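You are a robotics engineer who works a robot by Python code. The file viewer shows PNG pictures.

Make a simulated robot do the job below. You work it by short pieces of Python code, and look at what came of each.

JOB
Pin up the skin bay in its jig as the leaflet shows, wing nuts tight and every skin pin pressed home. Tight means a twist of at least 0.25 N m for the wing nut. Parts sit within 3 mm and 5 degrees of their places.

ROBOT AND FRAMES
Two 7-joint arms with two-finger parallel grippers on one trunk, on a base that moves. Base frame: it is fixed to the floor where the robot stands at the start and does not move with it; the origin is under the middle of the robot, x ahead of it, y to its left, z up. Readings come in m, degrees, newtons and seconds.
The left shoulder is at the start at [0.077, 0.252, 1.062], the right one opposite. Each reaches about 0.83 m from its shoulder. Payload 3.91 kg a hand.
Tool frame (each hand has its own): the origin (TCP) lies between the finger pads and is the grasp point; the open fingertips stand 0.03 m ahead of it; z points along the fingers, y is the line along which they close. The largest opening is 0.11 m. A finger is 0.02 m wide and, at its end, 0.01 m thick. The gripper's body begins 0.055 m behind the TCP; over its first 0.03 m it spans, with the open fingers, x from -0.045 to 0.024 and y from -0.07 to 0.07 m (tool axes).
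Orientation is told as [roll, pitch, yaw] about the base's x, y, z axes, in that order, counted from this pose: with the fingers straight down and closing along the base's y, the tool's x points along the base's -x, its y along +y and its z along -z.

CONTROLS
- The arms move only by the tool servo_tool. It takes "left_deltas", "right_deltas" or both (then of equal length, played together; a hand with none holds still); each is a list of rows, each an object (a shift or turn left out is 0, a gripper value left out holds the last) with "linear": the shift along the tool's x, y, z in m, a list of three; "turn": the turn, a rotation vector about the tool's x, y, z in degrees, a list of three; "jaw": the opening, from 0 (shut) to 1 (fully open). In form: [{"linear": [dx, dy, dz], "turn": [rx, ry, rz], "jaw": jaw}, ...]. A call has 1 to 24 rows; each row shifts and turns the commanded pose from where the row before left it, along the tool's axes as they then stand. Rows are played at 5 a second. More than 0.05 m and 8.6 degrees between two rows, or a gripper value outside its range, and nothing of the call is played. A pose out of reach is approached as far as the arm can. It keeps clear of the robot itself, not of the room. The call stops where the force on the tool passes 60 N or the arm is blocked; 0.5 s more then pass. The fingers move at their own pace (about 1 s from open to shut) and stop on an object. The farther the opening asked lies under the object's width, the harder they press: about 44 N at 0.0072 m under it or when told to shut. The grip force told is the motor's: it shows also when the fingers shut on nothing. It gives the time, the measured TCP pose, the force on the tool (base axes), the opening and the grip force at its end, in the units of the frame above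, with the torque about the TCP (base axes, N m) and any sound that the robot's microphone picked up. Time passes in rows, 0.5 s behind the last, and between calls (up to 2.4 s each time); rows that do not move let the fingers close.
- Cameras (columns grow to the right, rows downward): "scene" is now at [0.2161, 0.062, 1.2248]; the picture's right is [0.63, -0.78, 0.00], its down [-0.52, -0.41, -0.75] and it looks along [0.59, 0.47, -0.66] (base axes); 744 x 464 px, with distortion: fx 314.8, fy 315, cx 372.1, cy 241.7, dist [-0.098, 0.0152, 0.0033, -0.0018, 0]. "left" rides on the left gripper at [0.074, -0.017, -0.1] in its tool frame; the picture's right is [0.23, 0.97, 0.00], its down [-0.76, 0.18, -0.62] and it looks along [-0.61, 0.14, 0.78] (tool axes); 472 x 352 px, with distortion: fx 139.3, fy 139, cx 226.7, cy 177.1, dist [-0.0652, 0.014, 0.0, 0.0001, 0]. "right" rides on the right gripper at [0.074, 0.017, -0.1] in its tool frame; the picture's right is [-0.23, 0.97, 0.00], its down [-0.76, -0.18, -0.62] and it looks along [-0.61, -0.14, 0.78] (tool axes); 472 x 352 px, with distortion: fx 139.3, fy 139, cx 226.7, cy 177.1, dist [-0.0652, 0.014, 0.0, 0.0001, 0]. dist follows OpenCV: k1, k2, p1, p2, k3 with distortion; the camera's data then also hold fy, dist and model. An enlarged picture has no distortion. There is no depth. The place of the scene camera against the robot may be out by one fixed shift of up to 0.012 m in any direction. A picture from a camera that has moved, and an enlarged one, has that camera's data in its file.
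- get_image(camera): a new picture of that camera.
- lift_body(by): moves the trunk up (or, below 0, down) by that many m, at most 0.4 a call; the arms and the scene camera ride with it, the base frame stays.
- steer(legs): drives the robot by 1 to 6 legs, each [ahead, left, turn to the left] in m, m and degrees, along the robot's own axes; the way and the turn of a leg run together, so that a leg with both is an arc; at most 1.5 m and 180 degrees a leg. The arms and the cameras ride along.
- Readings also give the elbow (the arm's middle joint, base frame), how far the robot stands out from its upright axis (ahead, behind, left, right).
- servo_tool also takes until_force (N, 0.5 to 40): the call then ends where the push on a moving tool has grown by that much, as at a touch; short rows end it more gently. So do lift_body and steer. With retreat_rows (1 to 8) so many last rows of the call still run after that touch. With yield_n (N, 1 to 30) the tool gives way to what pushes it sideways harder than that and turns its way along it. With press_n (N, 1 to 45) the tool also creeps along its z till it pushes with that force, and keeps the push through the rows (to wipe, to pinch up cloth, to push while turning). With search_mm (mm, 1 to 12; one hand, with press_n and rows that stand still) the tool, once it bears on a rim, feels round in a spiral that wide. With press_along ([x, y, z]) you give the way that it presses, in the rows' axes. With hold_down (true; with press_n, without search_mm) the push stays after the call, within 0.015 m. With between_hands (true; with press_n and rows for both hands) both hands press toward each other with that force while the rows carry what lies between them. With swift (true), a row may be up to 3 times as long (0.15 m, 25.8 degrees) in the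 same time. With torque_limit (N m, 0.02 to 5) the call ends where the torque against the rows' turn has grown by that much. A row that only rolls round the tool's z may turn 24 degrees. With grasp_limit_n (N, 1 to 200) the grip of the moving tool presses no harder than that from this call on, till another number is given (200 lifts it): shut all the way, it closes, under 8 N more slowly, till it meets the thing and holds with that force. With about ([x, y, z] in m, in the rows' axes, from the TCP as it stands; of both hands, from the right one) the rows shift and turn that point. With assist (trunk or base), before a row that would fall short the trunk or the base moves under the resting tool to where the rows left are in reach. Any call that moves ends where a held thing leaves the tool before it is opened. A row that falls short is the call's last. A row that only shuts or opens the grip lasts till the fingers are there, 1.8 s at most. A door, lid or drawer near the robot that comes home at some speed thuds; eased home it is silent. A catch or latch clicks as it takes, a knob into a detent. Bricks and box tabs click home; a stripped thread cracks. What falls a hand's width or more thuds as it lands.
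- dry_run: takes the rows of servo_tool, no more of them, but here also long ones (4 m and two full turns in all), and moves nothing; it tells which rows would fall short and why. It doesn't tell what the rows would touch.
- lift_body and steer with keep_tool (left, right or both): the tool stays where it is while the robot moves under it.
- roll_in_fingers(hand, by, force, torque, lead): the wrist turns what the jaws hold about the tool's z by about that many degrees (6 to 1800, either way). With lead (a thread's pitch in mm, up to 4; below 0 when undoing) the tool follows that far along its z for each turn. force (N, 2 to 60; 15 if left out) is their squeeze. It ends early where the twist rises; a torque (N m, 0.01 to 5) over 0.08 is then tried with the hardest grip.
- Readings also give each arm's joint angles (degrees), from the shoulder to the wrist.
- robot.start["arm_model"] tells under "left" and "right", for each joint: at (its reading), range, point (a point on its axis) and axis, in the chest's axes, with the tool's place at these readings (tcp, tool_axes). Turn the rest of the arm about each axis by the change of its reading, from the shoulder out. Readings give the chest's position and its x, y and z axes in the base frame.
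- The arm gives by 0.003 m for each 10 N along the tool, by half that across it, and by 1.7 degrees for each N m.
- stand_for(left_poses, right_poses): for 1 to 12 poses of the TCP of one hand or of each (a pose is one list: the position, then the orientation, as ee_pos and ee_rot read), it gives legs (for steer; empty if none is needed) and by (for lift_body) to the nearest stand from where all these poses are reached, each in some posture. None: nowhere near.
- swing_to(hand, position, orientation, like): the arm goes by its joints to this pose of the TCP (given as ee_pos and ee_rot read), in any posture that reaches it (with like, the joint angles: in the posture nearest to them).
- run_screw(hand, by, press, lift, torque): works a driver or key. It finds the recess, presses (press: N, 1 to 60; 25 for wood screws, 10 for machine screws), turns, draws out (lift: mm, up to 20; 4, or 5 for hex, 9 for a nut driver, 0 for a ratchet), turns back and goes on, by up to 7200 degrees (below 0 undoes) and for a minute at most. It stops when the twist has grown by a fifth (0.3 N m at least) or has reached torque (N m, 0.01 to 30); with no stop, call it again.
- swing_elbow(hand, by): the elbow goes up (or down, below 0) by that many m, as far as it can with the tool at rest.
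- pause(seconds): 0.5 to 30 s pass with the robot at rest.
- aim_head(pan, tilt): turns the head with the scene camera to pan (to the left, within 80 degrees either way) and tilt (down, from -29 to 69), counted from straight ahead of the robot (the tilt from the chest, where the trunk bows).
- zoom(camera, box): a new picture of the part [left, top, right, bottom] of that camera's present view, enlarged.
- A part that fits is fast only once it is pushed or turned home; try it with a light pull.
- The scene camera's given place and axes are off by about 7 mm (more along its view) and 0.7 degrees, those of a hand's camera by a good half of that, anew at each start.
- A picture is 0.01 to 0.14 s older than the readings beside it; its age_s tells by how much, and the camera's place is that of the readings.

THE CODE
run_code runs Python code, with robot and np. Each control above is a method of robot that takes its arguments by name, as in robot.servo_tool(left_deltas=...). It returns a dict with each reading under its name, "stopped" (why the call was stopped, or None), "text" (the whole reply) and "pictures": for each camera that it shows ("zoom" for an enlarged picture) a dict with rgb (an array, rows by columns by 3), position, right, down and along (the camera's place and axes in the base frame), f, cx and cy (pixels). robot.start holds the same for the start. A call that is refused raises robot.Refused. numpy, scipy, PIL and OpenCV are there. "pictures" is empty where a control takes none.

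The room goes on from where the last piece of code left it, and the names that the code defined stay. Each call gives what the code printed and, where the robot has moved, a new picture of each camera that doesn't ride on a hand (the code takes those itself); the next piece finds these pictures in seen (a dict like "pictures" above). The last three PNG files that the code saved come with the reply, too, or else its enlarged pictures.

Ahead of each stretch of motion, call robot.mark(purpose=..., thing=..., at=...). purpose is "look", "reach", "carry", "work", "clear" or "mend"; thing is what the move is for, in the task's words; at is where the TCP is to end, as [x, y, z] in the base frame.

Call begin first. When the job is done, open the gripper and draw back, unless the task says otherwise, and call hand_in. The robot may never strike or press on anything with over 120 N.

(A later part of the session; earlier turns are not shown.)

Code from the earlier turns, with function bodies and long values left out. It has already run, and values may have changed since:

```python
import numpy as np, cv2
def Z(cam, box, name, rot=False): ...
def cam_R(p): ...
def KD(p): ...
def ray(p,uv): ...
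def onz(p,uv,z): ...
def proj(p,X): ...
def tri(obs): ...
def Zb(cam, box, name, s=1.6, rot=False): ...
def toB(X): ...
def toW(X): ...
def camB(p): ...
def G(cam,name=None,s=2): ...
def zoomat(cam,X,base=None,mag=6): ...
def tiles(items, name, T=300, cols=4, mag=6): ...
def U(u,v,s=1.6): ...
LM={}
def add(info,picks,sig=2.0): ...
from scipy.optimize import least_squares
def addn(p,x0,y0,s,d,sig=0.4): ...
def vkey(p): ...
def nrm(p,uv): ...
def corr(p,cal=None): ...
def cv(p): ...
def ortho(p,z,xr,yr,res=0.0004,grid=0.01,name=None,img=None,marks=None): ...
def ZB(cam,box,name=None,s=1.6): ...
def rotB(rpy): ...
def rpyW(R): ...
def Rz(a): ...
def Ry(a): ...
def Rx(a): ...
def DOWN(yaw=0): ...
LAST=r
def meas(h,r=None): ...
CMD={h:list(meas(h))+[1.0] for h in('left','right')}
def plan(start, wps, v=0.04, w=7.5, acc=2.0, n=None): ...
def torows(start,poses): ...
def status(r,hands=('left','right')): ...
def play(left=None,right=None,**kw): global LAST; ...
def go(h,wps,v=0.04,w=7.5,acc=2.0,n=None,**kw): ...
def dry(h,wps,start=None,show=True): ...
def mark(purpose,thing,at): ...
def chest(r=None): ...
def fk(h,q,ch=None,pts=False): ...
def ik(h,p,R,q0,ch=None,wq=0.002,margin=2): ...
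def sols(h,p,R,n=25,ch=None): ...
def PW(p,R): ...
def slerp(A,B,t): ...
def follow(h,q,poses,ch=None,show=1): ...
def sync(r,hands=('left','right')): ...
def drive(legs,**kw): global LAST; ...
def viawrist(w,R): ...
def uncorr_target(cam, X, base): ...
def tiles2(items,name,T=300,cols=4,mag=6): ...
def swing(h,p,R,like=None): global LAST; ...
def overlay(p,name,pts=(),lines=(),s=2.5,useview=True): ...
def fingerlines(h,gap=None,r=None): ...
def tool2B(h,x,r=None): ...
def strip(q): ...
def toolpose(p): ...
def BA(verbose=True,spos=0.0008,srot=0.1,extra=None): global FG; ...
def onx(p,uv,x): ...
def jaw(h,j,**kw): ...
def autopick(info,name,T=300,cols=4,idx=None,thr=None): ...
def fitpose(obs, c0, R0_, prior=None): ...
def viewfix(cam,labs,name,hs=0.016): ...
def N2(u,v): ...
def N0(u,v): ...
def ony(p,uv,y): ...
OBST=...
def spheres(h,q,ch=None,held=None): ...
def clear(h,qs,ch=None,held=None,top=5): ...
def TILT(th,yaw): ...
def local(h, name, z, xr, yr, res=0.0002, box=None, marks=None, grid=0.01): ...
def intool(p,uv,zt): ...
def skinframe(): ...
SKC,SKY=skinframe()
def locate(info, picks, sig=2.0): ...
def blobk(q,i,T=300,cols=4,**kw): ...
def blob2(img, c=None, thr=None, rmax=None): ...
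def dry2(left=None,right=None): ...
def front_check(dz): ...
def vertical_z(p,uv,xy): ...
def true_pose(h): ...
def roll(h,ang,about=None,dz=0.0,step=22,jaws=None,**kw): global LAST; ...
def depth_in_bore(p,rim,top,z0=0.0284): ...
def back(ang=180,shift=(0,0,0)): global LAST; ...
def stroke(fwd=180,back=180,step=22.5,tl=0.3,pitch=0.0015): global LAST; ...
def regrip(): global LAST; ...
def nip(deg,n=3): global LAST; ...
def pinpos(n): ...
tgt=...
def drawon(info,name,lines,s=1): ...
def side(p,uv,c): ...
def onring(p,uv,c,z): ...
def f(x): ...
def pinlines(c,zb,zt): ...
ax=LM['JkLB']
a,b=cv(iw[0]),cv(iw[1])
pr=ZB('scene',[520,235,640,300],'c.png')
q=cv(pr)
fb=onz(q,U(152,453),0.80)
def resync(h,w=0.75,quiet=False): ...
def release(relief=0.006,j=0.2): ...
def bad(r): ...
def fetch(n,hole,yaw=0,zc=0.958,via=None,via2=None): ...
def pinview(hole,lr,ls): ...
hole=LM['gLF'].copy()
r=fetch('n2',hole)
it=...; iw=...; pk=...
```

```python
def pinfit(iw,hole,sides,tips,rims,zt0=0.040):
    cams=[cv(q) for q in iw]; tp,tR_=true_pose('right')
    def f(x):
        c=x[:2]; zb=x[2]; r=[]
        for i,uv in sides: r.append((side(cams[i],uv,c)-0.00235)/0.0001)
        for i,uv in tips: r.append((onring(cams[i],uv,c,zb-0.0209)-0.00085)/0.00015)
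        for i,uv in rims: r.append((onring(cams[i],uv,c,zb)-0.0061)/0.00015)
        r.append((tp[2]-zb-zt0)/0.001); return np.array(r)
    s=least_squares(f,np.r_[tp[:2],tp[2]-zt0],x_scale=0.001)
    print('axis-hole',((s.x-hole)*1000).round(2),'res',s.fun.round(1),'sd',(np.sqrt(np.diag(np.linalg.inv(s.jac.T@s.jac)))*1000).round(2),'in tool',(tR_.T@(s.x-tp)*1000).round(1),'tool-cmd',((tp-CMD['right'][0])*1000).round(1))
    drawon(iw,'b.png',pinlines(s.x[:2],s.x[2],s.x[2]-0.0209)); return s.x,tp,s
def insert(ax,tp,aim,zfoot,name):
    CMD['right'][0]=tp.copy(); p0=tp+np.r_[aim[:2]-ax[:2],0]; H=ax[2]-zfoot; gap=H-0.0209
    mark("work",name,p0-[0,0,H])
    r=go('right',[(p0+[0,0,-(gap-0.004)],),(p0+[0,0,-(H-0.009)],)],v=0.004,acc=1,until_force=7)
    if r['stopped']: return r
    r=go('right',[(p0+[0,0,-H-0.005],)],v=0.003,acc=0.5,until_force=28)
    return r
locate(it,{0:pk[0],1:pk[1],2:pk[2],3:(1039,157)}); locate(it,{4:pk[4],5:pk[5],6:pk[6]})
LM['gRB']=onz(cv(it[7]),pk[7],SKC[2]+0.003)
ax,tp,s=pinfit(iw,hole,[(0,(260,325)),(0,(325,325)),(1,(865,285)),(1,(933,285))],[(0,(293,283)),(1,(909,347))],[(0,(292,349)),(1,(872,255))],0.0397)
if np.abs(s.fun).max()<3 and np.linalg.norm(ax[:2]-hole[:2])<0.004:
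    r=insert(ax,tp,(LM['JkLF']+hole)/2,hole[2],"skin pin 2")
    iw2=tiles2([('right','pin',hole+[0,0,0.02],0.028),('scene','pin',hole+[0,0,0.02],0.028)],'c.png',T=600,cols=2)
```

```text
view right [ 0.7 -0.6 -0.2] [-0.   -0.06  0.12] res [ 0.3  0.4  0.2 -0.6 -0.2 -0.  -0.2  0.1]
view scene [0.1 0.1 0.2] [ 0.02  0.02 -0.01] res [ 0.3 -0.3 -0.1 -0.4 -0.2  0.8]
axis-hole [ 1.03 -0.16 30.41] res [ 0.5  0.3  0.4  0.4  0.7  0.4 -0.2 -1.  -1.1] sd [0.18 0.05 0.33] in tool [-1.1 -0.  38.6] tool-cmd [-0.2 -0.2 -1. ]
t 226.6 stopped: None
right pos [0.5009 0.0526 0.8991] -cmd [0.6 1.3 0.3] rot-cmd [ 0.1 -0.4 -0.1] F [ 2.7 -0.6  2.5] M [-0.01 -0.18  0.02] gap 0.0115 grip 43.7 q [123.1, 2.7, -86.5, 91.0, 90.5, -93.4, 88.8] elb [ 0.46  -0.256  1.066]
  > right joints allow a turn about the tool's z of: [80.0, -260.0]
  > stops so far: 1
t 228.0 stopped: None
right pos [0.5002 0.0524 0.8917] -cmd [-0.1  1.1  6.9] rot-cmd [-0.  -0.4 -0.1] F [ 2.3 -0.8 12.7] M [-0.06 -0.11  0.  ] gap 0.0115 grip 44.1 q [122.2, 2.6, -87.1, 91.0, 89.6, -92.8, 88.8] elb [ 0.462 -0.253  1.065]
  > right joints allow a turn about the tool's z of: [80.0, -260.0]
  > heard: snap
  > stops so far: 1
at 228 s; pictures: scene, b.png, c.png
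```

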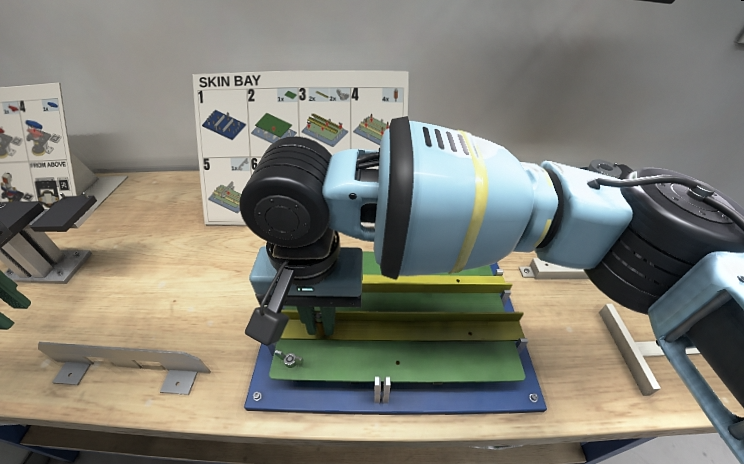

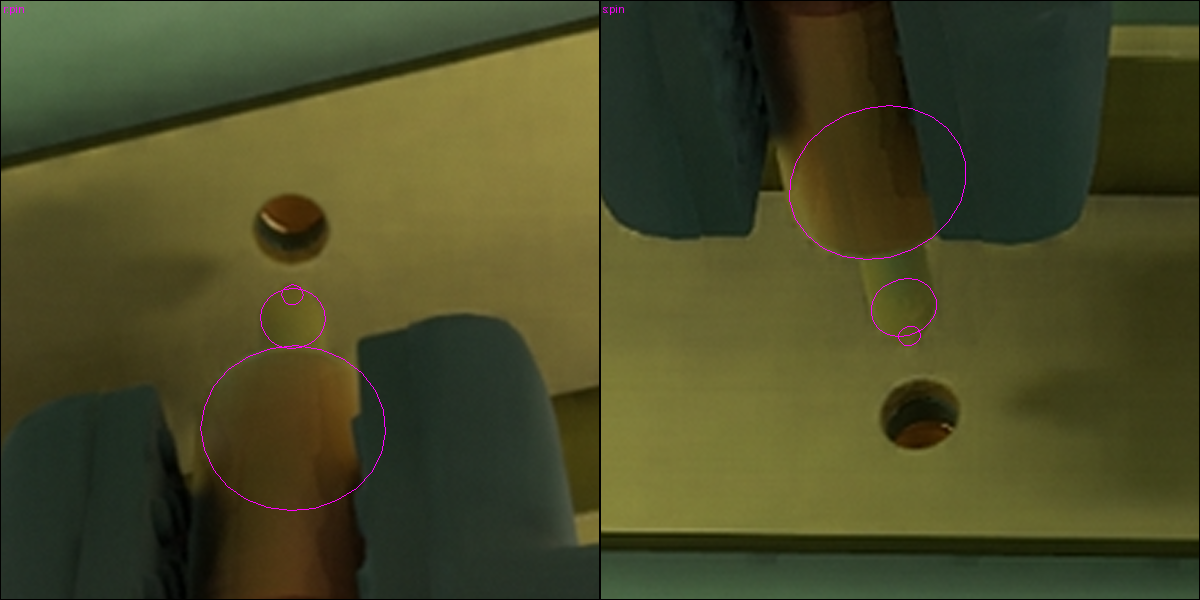

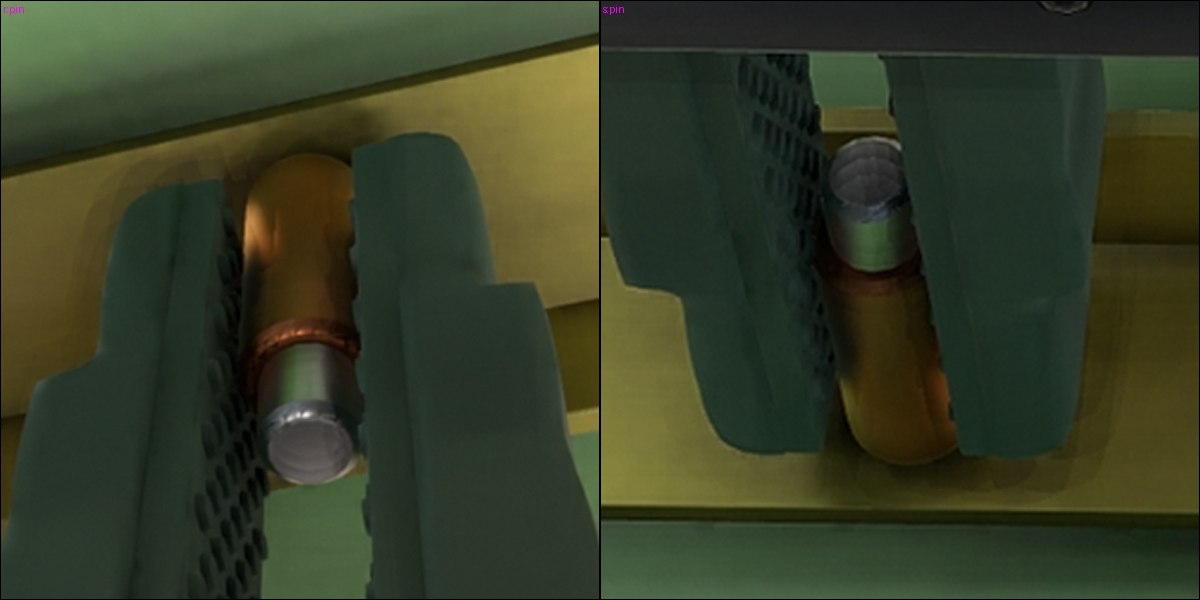

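```python
it=tiles2([('scene',n,None,0.012) for n in['gRF','JkF','gRB']],'a.png'); pk=autopick(it,'a.png'); locate(it,pk)
print('top above foot',(vertical_z(cv(iw2[1]),(867,174),LM['JkLF'])-hole)*1000)
mark("clear","skin pin 2",CMD['right'][0]+[0,0,0.05])
r=release()
hole=LM['gRB'].copy()
r=fetch('n3',hole)
if r: iw,it,pk=pinview(hole,['gRB','gRF','JkB','cBR'],['gRB','gRF','JkF','JkB'])
```

```text
view scene [-0.2 -0.2  0.1] [-0.    0.02 -0.07] res [-0.6 -1.9 -0.3  1.1  0.8  0.8]
top above foot [-0.0858  0.4953 41.4311]
t 228.7 stopped: None
right pos [0.4988 0.052  0.8916] -cmd [-1.5  0.8  0.8] rot-cmd [ 0.  -0.1  0.3] F [-0.6  0.7 -0.3] M [0.01 0.01 0.07] gap 0.0225 grip 0.1 q [122.1, 2.6, -86.9, 91.0, 89.9, -93.0, 88.2] elb [ 0.461 -0.252  1.063]
  > right joints allow a turn about the tool's z of: [80.0, -260.0]
  > stops so far: 1
17 every row is in reach
t 232.5 stopped: None
right pos [ 0.6546 -0.4089  0.9034] -cmd [ 1.  -0.2  0.4] rot-cmd [ 0.  -0.1  0. ] F [ 0.1 -0.1  0. ] M [0.01 0.02 0.01] gap 0.0239 grip 0.1 q [119.9, 50.4, -81.4, 74.6, 86.7, -96.2, 24.1] elb [ 0.366 -0.506  1.06 ]
  > right joints allow a turn about the tool's z of: [140.0, -190.0]
  > stops so far: 1
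resync [ 1.3 -0.5  0.4]
t 234.0 stopped: None
right pos [ 0.6523 -0.4084  0.8628] -cmd [-1.4  0.2 -0.2] rot-cmd [-0.1 -0.1 -0. ] F [ 0.6 -0.4 -0.7] M [ 0.01 -0.01  0.02] gap 0.0239 grip 0.0 q [115.5, 50.9, -81.7, 75.8, 85.1, -92.1, 24.6] elb [ 0.361 -0.511  1.043]
  > right joints allow a turn about the tool's z of: [150.0, -190.0]
  > stops so far: 1
t 234.6 stopped: None
right pos [ 0.6522 -0.4085  0.8629] -cmd [-1.4  0.2 -0.1] rot-cmd [-0.1 -0.1 -0. ] F [0.1 1.2 0.6] M [ 0.02  0.01 -0.02] gap 0.0113 grip 44.0 q [115.5, 50.9, -81.7, 75.8, 85.1, -92.1, 24.6] elb [ 0.361 -0.511  1.043]
  > right joints allow a turn about the tool's z of: [150.0, -190.0]
  > stops so far: 1
13 every row is in reach
t 237.5 stopped: None
right pos [ 0.5918 -0.1464  0.9215] -cmd [-1.   2.   0.3] rot-cmd [-0.1 -0.1 -0. ] F [-0.8 -0.2 -0.5] M [-0.01 -0.02  0.02] gap 0.0113 grip 44.1 q [121.3, 29.5, -81.3, 93.6, 89.8, -98.4, 64.1] elb [ 0.432 -0.408  1.067]
  > right joints allow a turn about the tool's z of: [100.0, -230.0]
  > stops so far: 1
{0: array([140.1, 152.9]), 1: array([438.4, 143. ]), 2: array([742.2, 153.8]), 3: array([1047.8,  124.9]), 5: array([448.6, 456.1]), 6: array([748.6, 450.5]), 7: array([1047.,  451.])}
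at 238 s; pictures: scene, b.png, a.png
```

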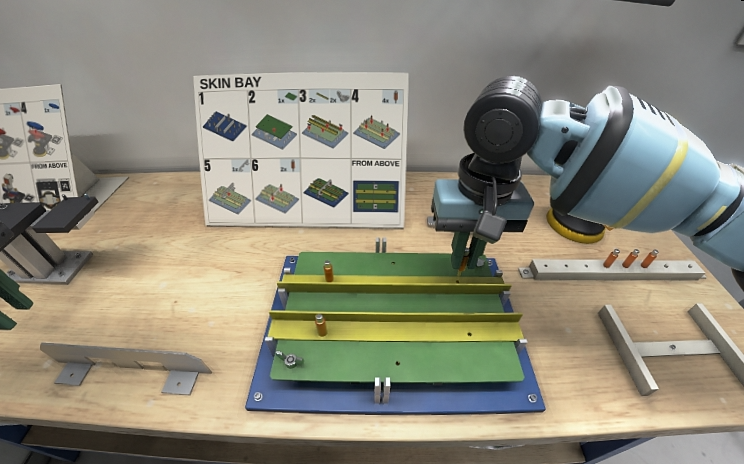

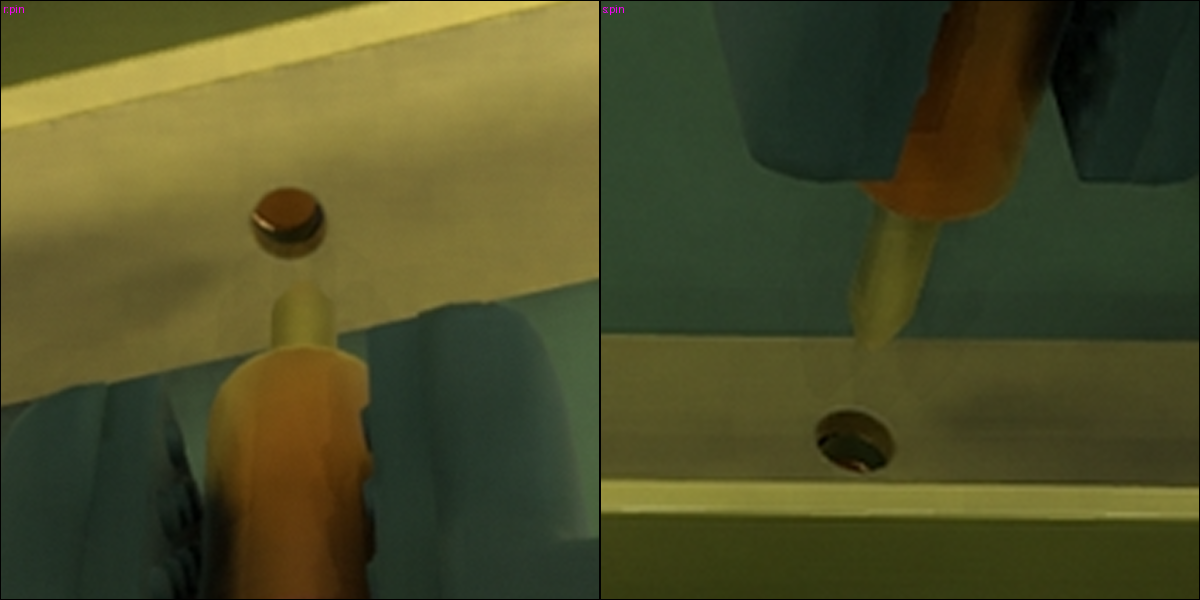

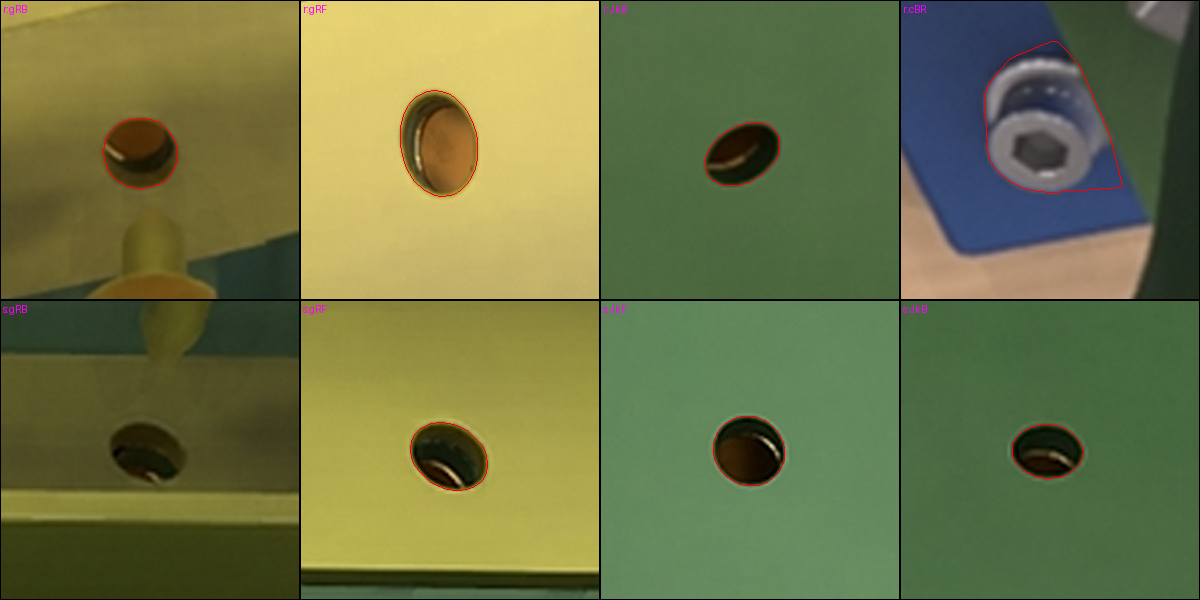

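```python
locate(it,{4:(148,453),6:pk[6],7:pk[7]})
gnew=onz(cv(it[5]),pk[5],SKC[2]+0.003); print((gnew-LM['gRF'])*1000, (LM['gRF']-LM['JkRF'])*1000,(gnew-LM['JkRF'])*1000,(LM['gRB']-LM['JkRB'])*1000)
LM['gRF']=gnew
locate(it,{0:pk[0],1:pk[1],2:pk[2],3:(1040,151)})
ax,tp,s=pinfit(iw,hole,[(0,(271,325)),(0,(334,325)),(1,(858,270)),(1,(924,270))],[(0,(302,277)),(1,(873,351))],[(0,(304,346)),(1,(942,220))],0.0405)
```

```text
view scene [-0.1  0.  -0.1] [ 0.01  0.03 -0.02] res [-0.2 -0.6 -0.3  0.3  0.5  0.3]
[-0.4018  0.0124  0.    ] [ 0.382  -0.1448  2.9309] [-0.0198 -0.1323  2.9309] [-0.1201  0.6666  2.9719]
view right [ 0.8 -0.4  0.2] [-0.04 -0.01 -0.04] res [ 0.2 -0.3  0.2  0.2 -0.1 -0.3 -0.2  0.4]
axis-hole [ 1.02  0.75 31.05] res [-0.4 -0.7 -1.2 -1.5  1.2 -0.1 -0.6 -0.3 -0.7] sd [0.23 0.09 0.34] in tool [-2.3 -0.3 39.8] tool-cmd [-1.3  1.   0.8]
at 238 s; pictures: b.png
```

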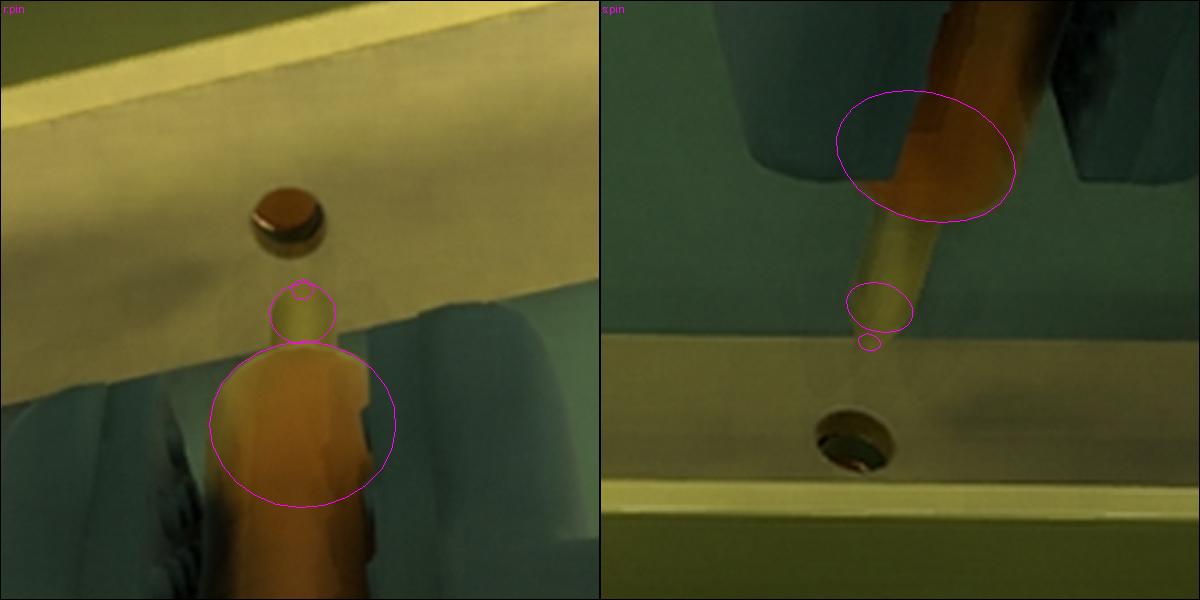

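```python
r=insert(ax,tp,(LM['JkRB']+hole)/2,hole[2],"skin pin 3")
print(r['text'][:1500])
```

```text
t 239.3 stopped: None
right pos [ 0.5922 -0.1478  0.9016] -cmd [1.7 0.6 1.6] rot-cmd [-0.1 -0.3 -0. ] F [1.8 0.8 2.5] M [ 0.01 -0.14 -0.01] gap 0.0113 grip 44.4 q [119.2, 30.1, -82.1, 94.6, 87.7, -96.6, 64.3] elb [ 0.429 -0.409  1.055]
  > right joints allow a turn about the tool's z of: [110.0, -230.0]
  > stops so far: 1
t 240.8 stopped: None
right pos [ 0.5922 -0.1497  0.8922] -cmd [ 1.7 -1.2  6.2] rot-cmd [-0.  -0.4  0. ] F [ 0.4  0.6 12.4] M [-0.01  0.01 -0.01] gap 0.0113 grip 44.2 q [118.2, 30.1, -82.3, 94.4, 86.9, -95.9, 64.0] elb [ 0.432 -0.41   1.05 ]
  > right joints allow a turn about the tool's z of: [110.0, -230.0]
  > heard: snap
  > stops so far: 1
time_s: 240.8
left_ee_pos: [0.0307, 0.6259, 0.9585]
left_ee_rot: [-0.1, -0.1, -44.3]
left_ft_force: [0.2, 0.7, -0.4]
left_moment: [0.02, -0.03, 0.02]
left_finger_gap: 0.0183
left_grasp_force: 0.1
left_joint angles: [128.0, 82.4, -81.6, 114.9, 97.0, -102.7, -55.9]
left_elbow: [-0.2543, 0.5351, 1.0782]
right_ee_pos: [0.5257, 0.3111, 0.8922]
right_ee_rot: [0.0, -0.4, 44.8]
right_ft_force: [-0.2, 0.7, 12.4]
right_moment: [-0.01, 0.0, -0.01]
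right_finger_gap: 0.0113
right_grasp_force: 44.2
right_joint angles: [118.2, 30.1, -82.3, 94.4, 86.9, -95.9, 64.0]
right_elbow: [0.5952, 0.0131, 1.0504]
right joints allow a turn about the tool's z of: [110.0, -230.0]
trunk travel left (down, up): [-0.329, 0.185]
robot x, y, heading: [0.0481, 0.0239, 45.0]
stands out: [0.589, 0.311, 0.645, 0.462]
chest position: [0.0903, 0.0631, 1.0778]
chest axes: [[0.6001, 0.6001, -0.5289], [-0.7072, 0.707, -0.0003], [0.3737, 0.3742, 0.8487]]
head pan, tilt: [0.1, 45.0]
heard: snap
stops so far: 1
at 241 s; pictures: scene
```

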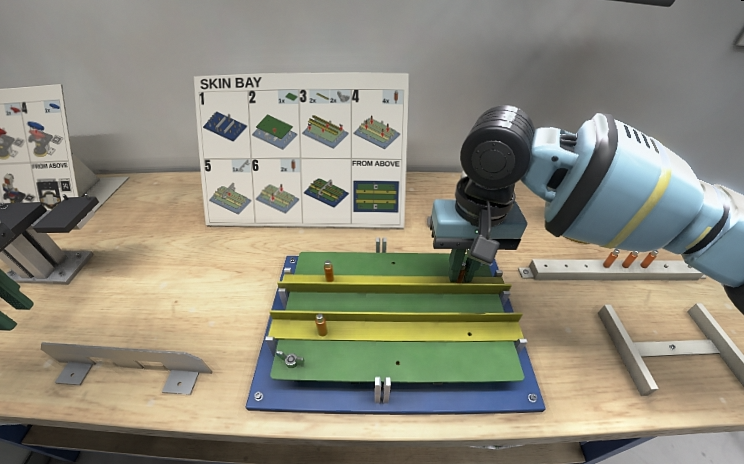

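```python
mark("clear","skin pin 3",CMD['right'][0]+[0,0,0.006]); r=release()
if not bad(r):
    hole=LM['gRF']; r=fetch('n4',hole)
    if r is not None:
        iw,it,pk=pinview(hole,['gRF','JkF','cFR','JkB'],['gRF','cFR','JkF','JkB'])
```

```text
t 241.7 stopped: None
right pos [ 0.5907 -0.1485  0.8903] -cmd [ 0.2 -0.  -1.7] rot-cmd [-0.   0.3  0.1] F [-0.6 -0.1 -0.3] M [0.01 0.03 0.03] gap 0.0228 grip 0.0 q [118.1, 30.0, -82.2, 94.1, 87.3, -96.2, 63.9] elb [ 0.43  -0.41   1.048]
  > right joints allow a turn about the tool's z of: [110.0, -230.0]
  > stops so far: 1
12 every row is in reach
t 244.5 stopped: None
right pos [ 0.6532 -0.4498  0.9033] -cmd [-0.4 -1.1  0.3] rot-cmd [-0.1  0.1  0.2] F [ 0.  -0.1 -0.6] M [-0.03  0.04  0.01] gap 0.0244 grip 0.2 q [121.2, 52.5, -83.3, 70.6, 87.4, -95.7, 17.9] elb [ 0.354 -0.513  1.065]
  > right joints allow a turn about the tool's z of: [150.0, -190.0]
  > stops so far: 1
resync [-0.1 -1.6  0.2]
t 246.1 stopped: None
right pos [ 0.6554 -0.4481  0.8622] -cmd [ 1.8  0.5 -0.8] rot-cmd [-0.1  0.1  0.2] F [-0.4 -0.4  0.1] M [ 0.01 -0.02  0.  ] gap 0.0244 grip 0.0 q [116.8, 52.5, -83.4, 70.9, 86.0, -91.4, 18.2] elb [ 0.355 -0.515  1.046]
  > right joints allow a turn about the tool's z of: [150.0, -190.0]
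  > stops so far: 1
t 246.6 stopped: None
right pos [ 0.6554 -0.4483  0.862 ] -cmd [ 1.8  0.4 -1. ] rot-cmd [-0.1  0.1  0.2] F [-0.4 -0.1  0.8] M [-0.01 -0.01 -0.01] gap 0.0117 grip 44.1 q [116.8, 52.5, -83.4, 70.8, 86.0, -91.4, 18.2] elb [ 0.355 -0.515  1.046]
  > right joints allow a turn about the tool's z of: [150.0, -190.0]
  > stops so far: 1
15 every row is in reach
t 249.9 stopped: None
right pos [ 0.502  -0.1472  0.9202] -cmd [ 1.2  1.8 -1. ] rot-cmd [-0.1  0.1  0.2] F [-0.1  0.3 -0.4] M [-0.    0.01  0.01] gap 0.0117 grip 43.8 q [120.0, 35.7, -80.3, 114.6, 92.4, -98.7, 79.1] elb [ 0.417 -0.436  1.066]
  > right joints allow a turn about the tool's z of: [90.0, -250.0]
  > stops so far: 1
{0: array([155.5, 170.6]), 1: array([450.3, 170.6]), 2: array([780.1, 166.9]), 4: array([145.7, 452.5]), 5: array([425.7, 470.3]), 6: array([747.5, 450.6]), 7: array([1046.,  451.])}
at 250 s; pictures: scene, b.png, a.png
```

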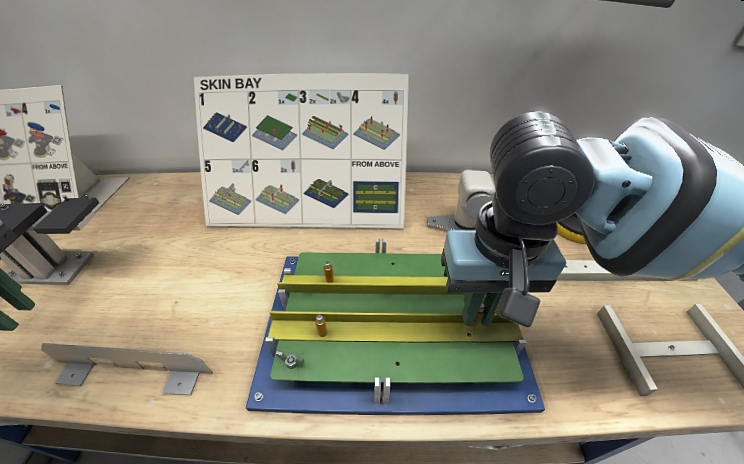

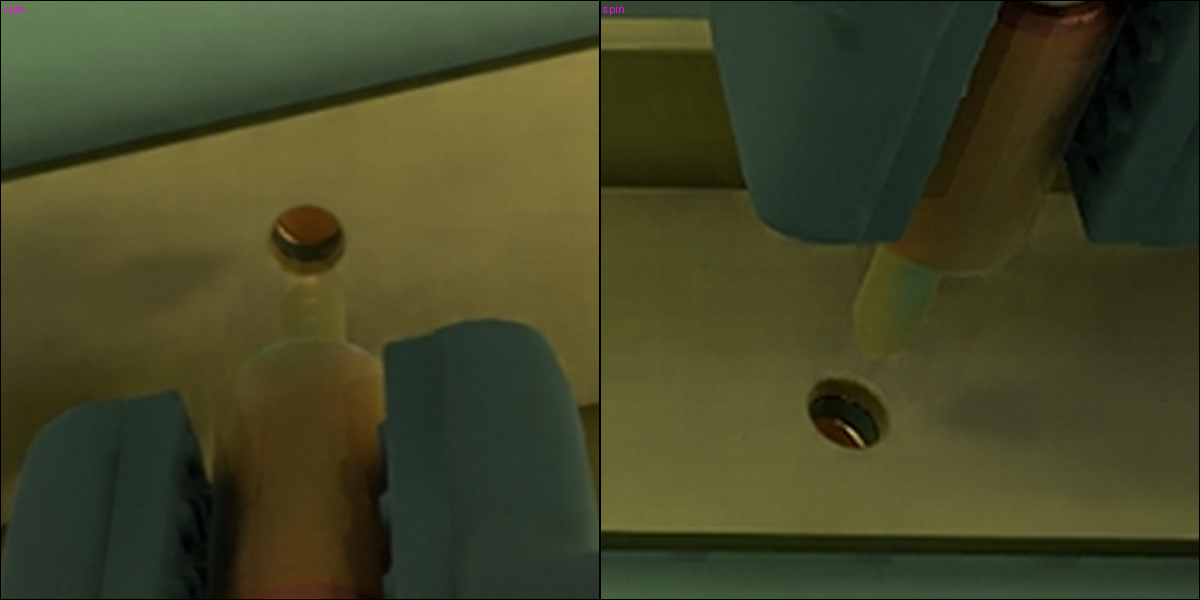

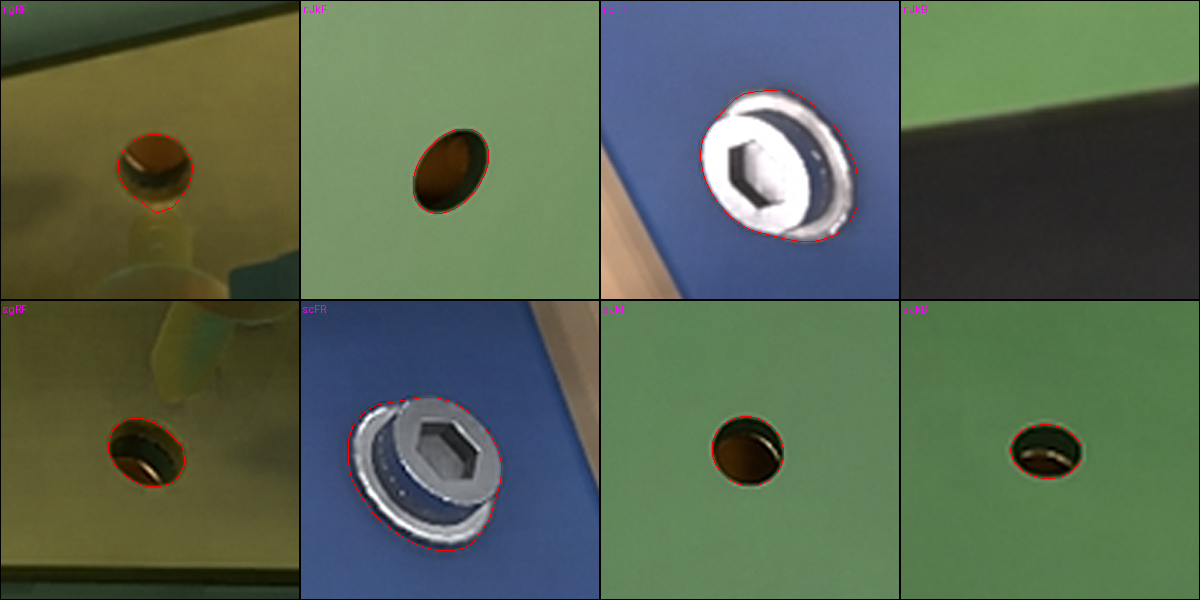

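```python
locate(it,{4:pk[4],5:(446,451),6:pk[6],7:pk[7]})
locate(it,{0:(155.5,168.5),1:pk[1],2:(755,174)})
ax,tp,s=pinfit(iw,hole,[(0,(280,322)),(0,(346,322)),(1,(860,285)),(1,(931,297))],[(0,(311,277)),(1,(876,360))],[(0,(312,338)),(1,(962,276))],0.0400)
```

```text
view scene [ 0.  -0.1 -0. ] [ 0.    0.03 -0.01] res [ 0.3 -0.5 -0.1  0.1 -0.4  0.3  0.2  0.2]
view right [-0.4 -1.3 -0.3] [0.05 0.   0.07] res [-0.6  0.5  0.  -0.3  0.5 -0.4]
axis-hole [-0.43  0.7  30.46] res [ 0.3  0.8 -0.3  0.6  0.1 -0.5  0.1 -0.3 -1.5] sd [0.24 0.11 0.51] in tool [ 0.2 -0.3 38.5] tool-cmd [-0.1  1.1 -1. ]
at 250 s; pictures: b.png
```

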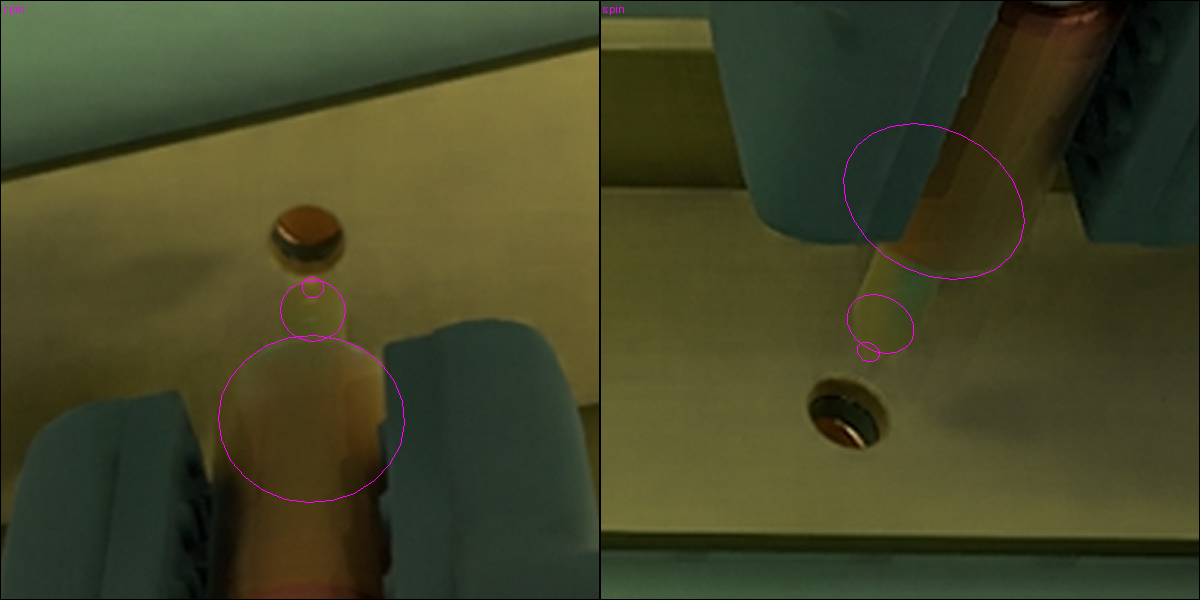

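```python
r=insert(ax,tp,(LM['JkRF']+hole)/2,hole[2],"skin pin 4")
```

```text
t 251.6 stopped: None
right pos [ 0.5029 -0.1474  0.9009] -cmd [1.7 1.2 2.2] rot-cmd [0.2 0.  0.2] F [0.9 2.6 2.9] M [ 0.12 -0.03 -0.01] gap 0.0117 grip 43.8 q [120.2, 36.5, -82.8, 115.3, 91.1, -95.9, 78.8] elb [ 0.416 -0.442  1.06 ]
  > right joints allow a turn about the tool's z of: [90.0, -250.0]
  > stops so far: 1
t 253.1 stopped: None
right pos [ 0.5014 -0.1476  0.8903] -cmd [0.3 1.  5.6] rot-cmd [ 0.  -0.2  0. ] F [ 1.2 -0.8 13.2] M [-0.04  0.05  0.  ] gap 0.0117 grip 44.1 q [119.2, 36.4, -83.4, 115.4, 89.7, -95.4, 79.0] elb [ 0.414 -0.44   1.051]
  > right joints allow a turn about the tool's z of: [90.0, -250.0]
  > heard: snap
  > stops so far: 1
at 253 s; pictures: scene
```

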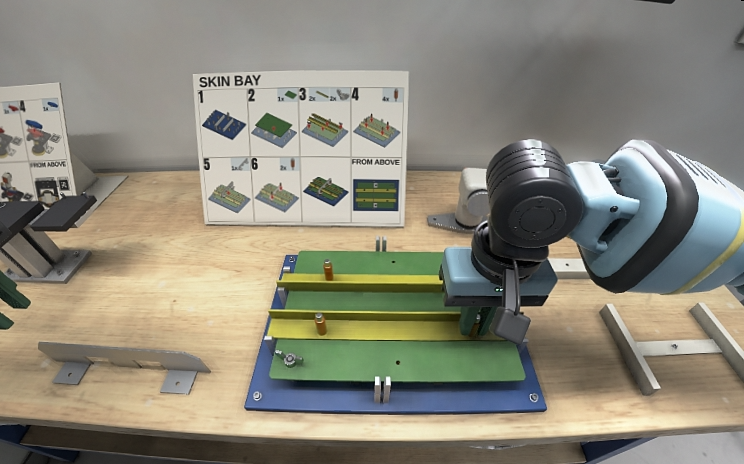

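```python
print(OBST)
print({k:np.round(v,4) for k,v in LM.items()})
zf=ZB('scene',[20,300,240,420],'a.png')
```

```text
{'lamp': ([0.83, -0.49, 1.205], [0.89, -0.25, 1.42]), 'lamp2': ([0.78, -0.49, 1.27], [1.03, -0.25, 1.42]), 'lampmount': ([0.86, -0.45, 1.23], [1.03, -0.28, 1.4]), 'polplate': ([0.752, -0.555, 0.8], [0.842, -0.365, 0.93]), 'polring': ([0.762, -0.495, 0.8], [0.83, -0.425, 0.954]), 'white': ([0.72, -0.245, 0.8], [0.82, -0.165, 0.93]), 'wall': ([1.02, -2, 0], [1.2, 2, 2]), 'leaflet': ([0.775, -0.09, 0.8], [0.9, 0.348, 0.88]), 'leaflet2': ([0.805, -0.09, 0.88], [0.9, 0.345, 0.97]), 'leaflet3': ([0.845, -0.09, 0.97], [0.9, 0.34, 1.08]), 'fork': ([0.49, 0.555, 0.8], [0.75, 0.85, 0.96]), 'shelf2': ([0.64, 0.5, 0.8], [0.78, 0.62, 0.925])}
{'bLF': array([0.5016, 0.0516, 0.8444]), 'bLB': array([0.5938, 0.0515, 0.8445]), 'bRF': array([ 0.5011, -0.1487,  0.8444]), 'bRB': array([ 0.5931, -0.1487,  0.8445]), 'bF': array([ 0.4614, -0.0484,  0.8445]), 'bB': array([ 0.6337, -0.0487,  0.8443]), 'sL': array([0.4597, 0.0867, 0.8577]), 'sR': array([ 0.6354, -0.1839,  0.8576]), 'cFL': array([0.4276, 0.132 , 0.8183]), 'cBL': array([0.6681, 0.1316, 0.8183]), 'cBR': array([ 0.667 , -0.2289,  0.8183]), 'cFR': array([ 0.4268, -0.2285,  0.8182]), 'pL1': array([0.4758, 0.1165, 0.853 ]), 'pL2': array([0.5159, 0.1161, 0.853 ]), 'pL3': array([0.5527, 0.1158, 0.853 ]), 'pL4': array([0.5922, 0.1152, 0.853 ]), 'pR2': array([ 0.5127, -0.2122,  0.853 ]), 'pR3': array([ 0.5497, -0.2122,  0.853 ]), 'pR4': array([ 0.5888, -0.2123,  0.853 ]), 'qF1': array([ 0.4196, -0.0226,  0.865 ]), 'qF2': array([ 0.4196, -0.0336,  0.865 ]), 'qB1': array([ 0.6466, -0.0242,  0.865 ]), 'qB2': array([ 0.6466, -0.0348,  0.865 ]), 'fR': array([0.4425, 0.2526, 0.8034]), 'fL': array([0.4445, 0.425 , 0.8034]), 't1h1':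 array([0.5924, 0.3927, 0.8034]), 'kFL': array([ 0.4086, -0.3587,  0.8281]), 'kF': array([ 0.4102, -0.4936,  0.8281]), 'kB': array([ 0.5822, -0.4937,  0.8281]), 'kBR': array([ 0.5837, -0.6286,  0.8281]), 'kLB': array([ 0.5425, -0.3938,  0.8281]), 'kLF': array([ 0.4505, -0.3937,  0.8281]), 'kRB': array([ 0.5419, -0.5936,  0.8281]), 'kRF': array([ 0.4499, -0.5935,  0.8281]), 'n1': array([ 0.6539, -0.3288,  0.8642]), 'n2': array([ 0.6539, -0.3687,  0.8642]), 'n3': array([ 0.6536, -0.4087,  0.8642]), 'n4': array([ 0.6535, -0.4487,  0.8642]), 'n5': array([ 0.6535, -0.4885,  0.8643]), 'n6': array([ 0.6532, -0.5283,  0.8643]), 'JkFL': array([0.4594, 0.0868, 0.8478]), 'JkLF': array([0.5015, 0.0513, 0.8482]), 'JkF': array([ 0.4611, -0.0487,  0.8483]), 'JkRF': array([ 0.5008, -0.1489,  0.8482]), 'JkLB': array([0.5936, 0.0512, 0.8483]), 'JkB': array([ 0.6333, -0.0491,  0.8482]), 'JkRB': array([ 0.5929, -0.1491,  0.8482]), 'JkBR': array([ 0.6354, -0.1832,  0.8478]), 't2h1': array([ 0.9293, -0.3699,  0.8035]), 't2h2': array([ 0.9457, -0.569 ,  0.8034]), 't1h2': array([0.7924, 0.3978, 0.8034]), 'w1': array([ 0.653 , -0.5785,  0.8322]), 'w2': array([ 0.6532, -0.6337,  0.8322]), 'gRB': array([ 0.5928, -0.1484,  0.8512]), 'gLB': array([0.5932, 0.0518, 0.8512]), 'gRF': array([ 0.5008, -0.149 ,  0.8512]), 'gLF': array([0.5015, 0.0512, 0.8512])}
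at 253 s; pictures: a.png
```

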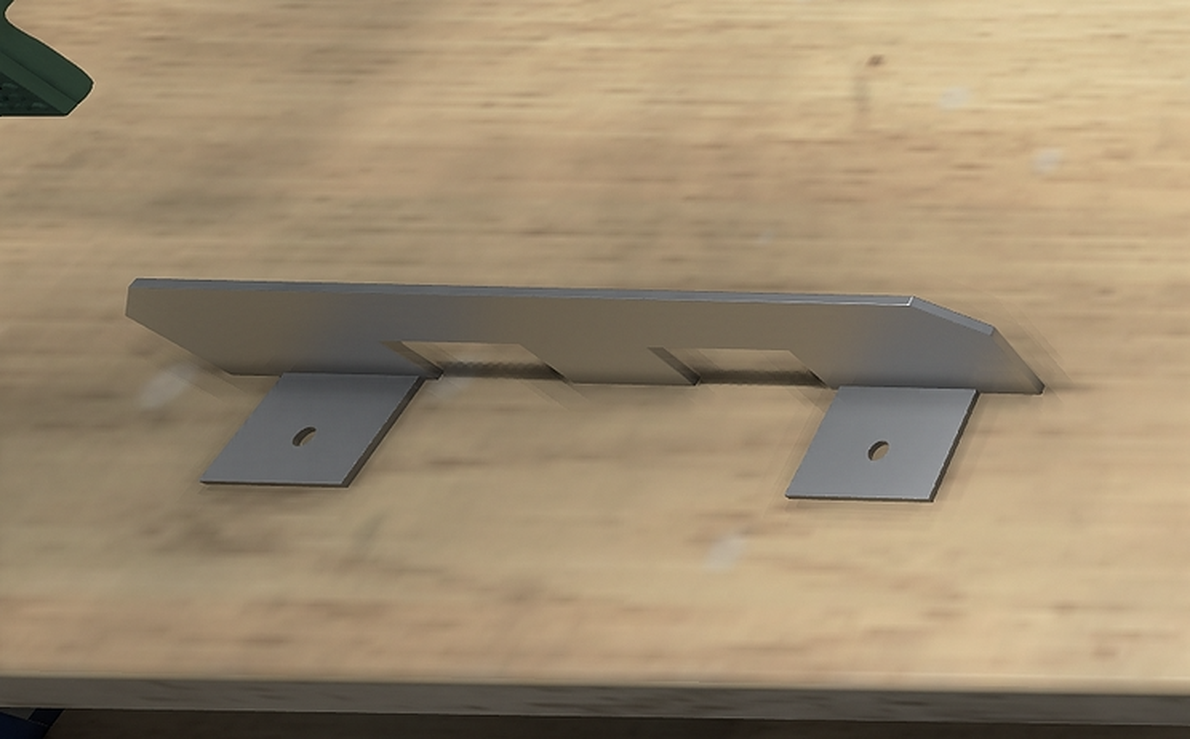

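```python
zl=ZB('scene',[200,155,410,228],'b.png',s=1.8)
q=corr(zf); s_=1.6
hL=onz(q,(304.5/s_,436/s_),0.8034); hR=onz(q,(878.5/s_,449.5/s_),0.8034); print(hL,hR,np.linalg.norm(hL-hR))
# foot corners (top face)
for uv in [(201,481),(346,484),(787,495),(932,498),(283,373),(420,377),(836,387),(977,390)]: print(uv,onz(q,np.array(uv)/s_,0.8034).round(4))
for uv in [(1041,394),(440,379),(696,385),(574,383)]: print('base',uv,onz(q,np.array(uv)/s_,0.8003).round(4))
for uv in [(135,279),(913,296),(908,304),(129,287)]: print('top',uv,onz(q,np.array(uv)/s_,0.859).round(4))
```

```text
[0.4443 0.4253 0.8034] [0.4425 0.2528 0.8034] 0.17242617545867714
(201, 481) [0.4313 0.4454 0.8034]
(346, 484) [0.4309 0.4027 0.8034]
(787, 495) [0.4295 0.2732 0.8034]
(932, 498) [0.4292 0.2309 0.8034]
(283, 373) [0.4628 0.4464 0.8034]
(420, 377) [0.4621 0.4035 0.8034]
(836, 387) [0.4606 0.2746 0.8034]
(977, 390) [0.4603 0.2312 0.8034]
base (1041, 394) [0.4606 0.2129 0.8003]
base (440, 379) [0.4629 0.4    0.8003]
base (696, 385) [0.462  0.3201 0.8003]
base (574, 383) [0.4622 0.3579 0.8003]
top (135, 279) [0.4653 0.4486 0.859 ]
top (913, 296) [0.463 0.228 0.859]
top (908, 304) [0.4607 0.2283 0.859 ]
top (129, 287) [0.463  0.4482 0.859 ]
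at 253 s; pictures: b.png
```

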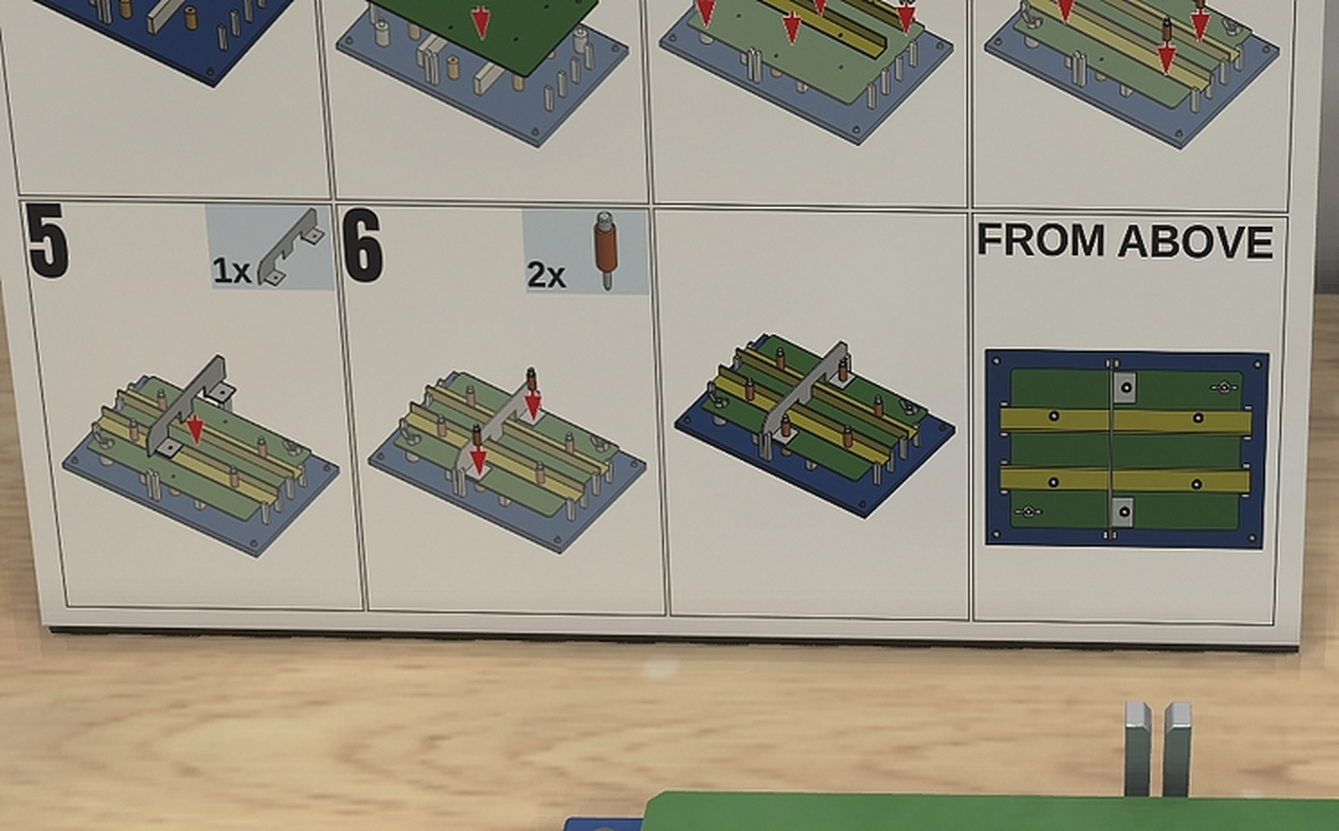

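```python
LM['fL']=hL; LM['fR']=hR
u=(hL-hR)/np.linalg.norm(hL-hR); yawF=np.degrees(np.arctan2(-u[1],-u[0])); print(yawF)
nF=np.array([u[1],-u[0],0]); FC=(hL+hR)/2+0.0199*nF; gF=np.r_[FC[:2],0.854]; print(gF)
# right: from pin 4 to above pin 5, turning to yaw 90
p4=CMD['right'][0]+[0,0,0.006]; st=[p4,CMD['right'][1],0.2]
g5=pinpos('n5')+[0,0,0.001]; R90=DOWN(90); mid=(p4+g5)/2; mid[2]=0.958
wpR=[(np.r_[p4[:2],0.93],),(np.r_[p4[:2]+(g5-p4)[:2]*0.10,0.95],DOWN(6)),(mid,DOWN(48),0.22),(g5+[-0.008,0.022,0.072],DOWN(86),0.22),(g5+[0,0,0.048],R90)]
psR=plan(st,wpR,v=0.04,acc=2.5)
qs=follow('right',np.array(LAST['right_joint angles']),psR+[(g5,R90)],show=3); clear('right',qs)
wpL=[(gF+[0,0.015,0.075],DOWN(yawF),0.2),(gF+[0,0,0.046],)]
psL=plan(CMD['left'],wpL,v=0.02,acc=2.5)
tgt=np.r_[(LM['JkF']+LM['JkB'])[:2]/2+[0,0.0199],0.854+0.0482]; print(tgt)
carry=plan([gF,DOWN(yawF),0],[(gF+[0,0,0.06],),(gF+[0.01,-0.03,0.115],DOWN(-84)),((gF+tgt)/2*[1,1,0]+[0,0,0.985],DOWN(-45)),(tgt+[-0.005,0.03,0.075],DOWN(-4)),(tgt+[0,0,0.04],DOWN(-0.15))],v=0.035,acc=3)
ql=follow('left',np.array(LAST['left_joint angles']),psL+[(gF,DOWN(yawF))]+carry+[(tgt,DOWN(0))],show=3); clear('left',ql)
print(len(psR),len(psL),len(carry))
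```

```text
-90.59756611215175
[0.4633 0.3388 0.854 ]
0 [ 0.501 -0.149  0.898] [120.  36. -83. 115.  91. -96.  79.] e 0.0 elb [ 0.41 -0.44  1.06] wr [ 0.5  -0.15  1.09]
3 [ 0.522 -0.196  0.952] [ 124.   42.  -79.  112.   96. -101.   61.] e 0.0 elb [ 0.4  -0.47  1.08] wr [ 0.52 -0.2   1.14]
6 [ 0.552 -0.263  0.957] [ 124.   49.  -78.  106.   95. -103.   27.] e 0.0 elb [ 0.37 -0.5   1.08] wr [ 0.55 -0.26  1.15]
9 [ 0.584 -0.333  0.958] [ 124.   54.  -77.   97.   93. -103.   -7.] e 0.0 elb [ 0.35 -0.52  1.07] wr [ 0.58 -0.33  1.15]
12 [ 0.624 -0.416  0.948] [ 123.   55.  -78.   82.   89. -102.  -46.] e 0.0 elb [ 0.34 -0.53  1.07] wr [ 0.62 -0.42  1.14]
15 [ 0.652 -0.484  0.917] [121.  54. -80.  67.  86. -98. -76.] e 0.0 elb [ 0.35 -0.52  1.06] wr [ 0.65 -0.48  1.11]
17 [ 0.653 -0.488  0.863] [116.  54. -81.  66.  85. -92. -78.] e 0.0 elb [ 0.35 -0.52  1.04] wr [ 0.65 -0.49  1.05]
clearance [(('polplate', 'body'), 40, 17), (('polring', 'body'), 50, 17), (('polring', 'ring'), 59, 17), (('polplate', 'ring'), 59, 17), (('polplate', 'finger'), 75, 17)]
[ 0.5472 -0.029   0.9022]
0 [0.463 0.417 0.959] [ 129.   82.  -82.  115.   97. -103.  -55.] e 0.0 elb [0.2  0.56 1.08] wr [0.46 0.42 1.15]
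3 [0.463 0.37  0.942] [ 127.   78.  -83.  121.   97. -100.  -47.] e 0.0 elb [0.22 0.55 1.08] wr [0.46 0.37 1.13]
6 [0.463 0.34  0.904] [123.  76. -85. 124.  93. -95. -42.] e 0.0 elb [0.24 0.55 1.07] wr [0.46 0.34 1.09]
9 [0.463 0.339 0.86 ] [119.  76. -89. 124.  88. -89. -42.] e 0.0 elb [0.24 0.55 1.06] wr [0.46 0.34 1.05]
12 [0.465 0.333 0.938] [127.  74. -83. 123.  98. -99. -38.] e 0.0 elb [0.25 0.54 1.08] wr [0.47 0.33 1.13]
15 [0.484 0.263 0.978] [ 132.   61.  -82.  120.  103. -102.  -10.] e 0.0 elb [0.31 0.51 1.1 ] wr [0.48 0.26 1.17]
18 [0.502 0.17  0.985] [134.  45. -84. 115. 104. -99.  23.] e 0.0 elb [0.38 0.45 1.12] wr [0.5  0.17 1.17]
21 [0.523 0.084 0.984] [135.  30. -87. 105. 103. -96.  49.] e 0.0 elb [0.42 0.37 1.13] wr [0.52 0.08 1.17]
24 [0.542 0.004 0.978] [136.  16. -89.  93. 103. -94.  72.] e 0.0 elb [0.45 0.3  1.14] wr [0.54 0.   1.17]
27 [ 0.547 -0.029  0.942] [133.  10. -92.  88. 100. -91.  78.] e 0.0 elb [0.45 0.27 1.12] wr [ 0.55 -0.03  1.13]
28 [ 0.547 -0.029  0.902] [129.  11. -94.  90.  97. -87.  78.] e 0.0 elb [0.46 0.27 1.1 ] wr [ 0.55 -0.03  1.09]
clearance [(('fork', 'cam'), 100, 0), (('fork', 'finger'), 127, 0), (('fork', 'body'), 127, 0), (('fork', 'ring'), 132, 0), (('fork', 'fore'), 140, 8)]
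17 8 19
at 253 s; pictures: none, as the robot has not moved
```

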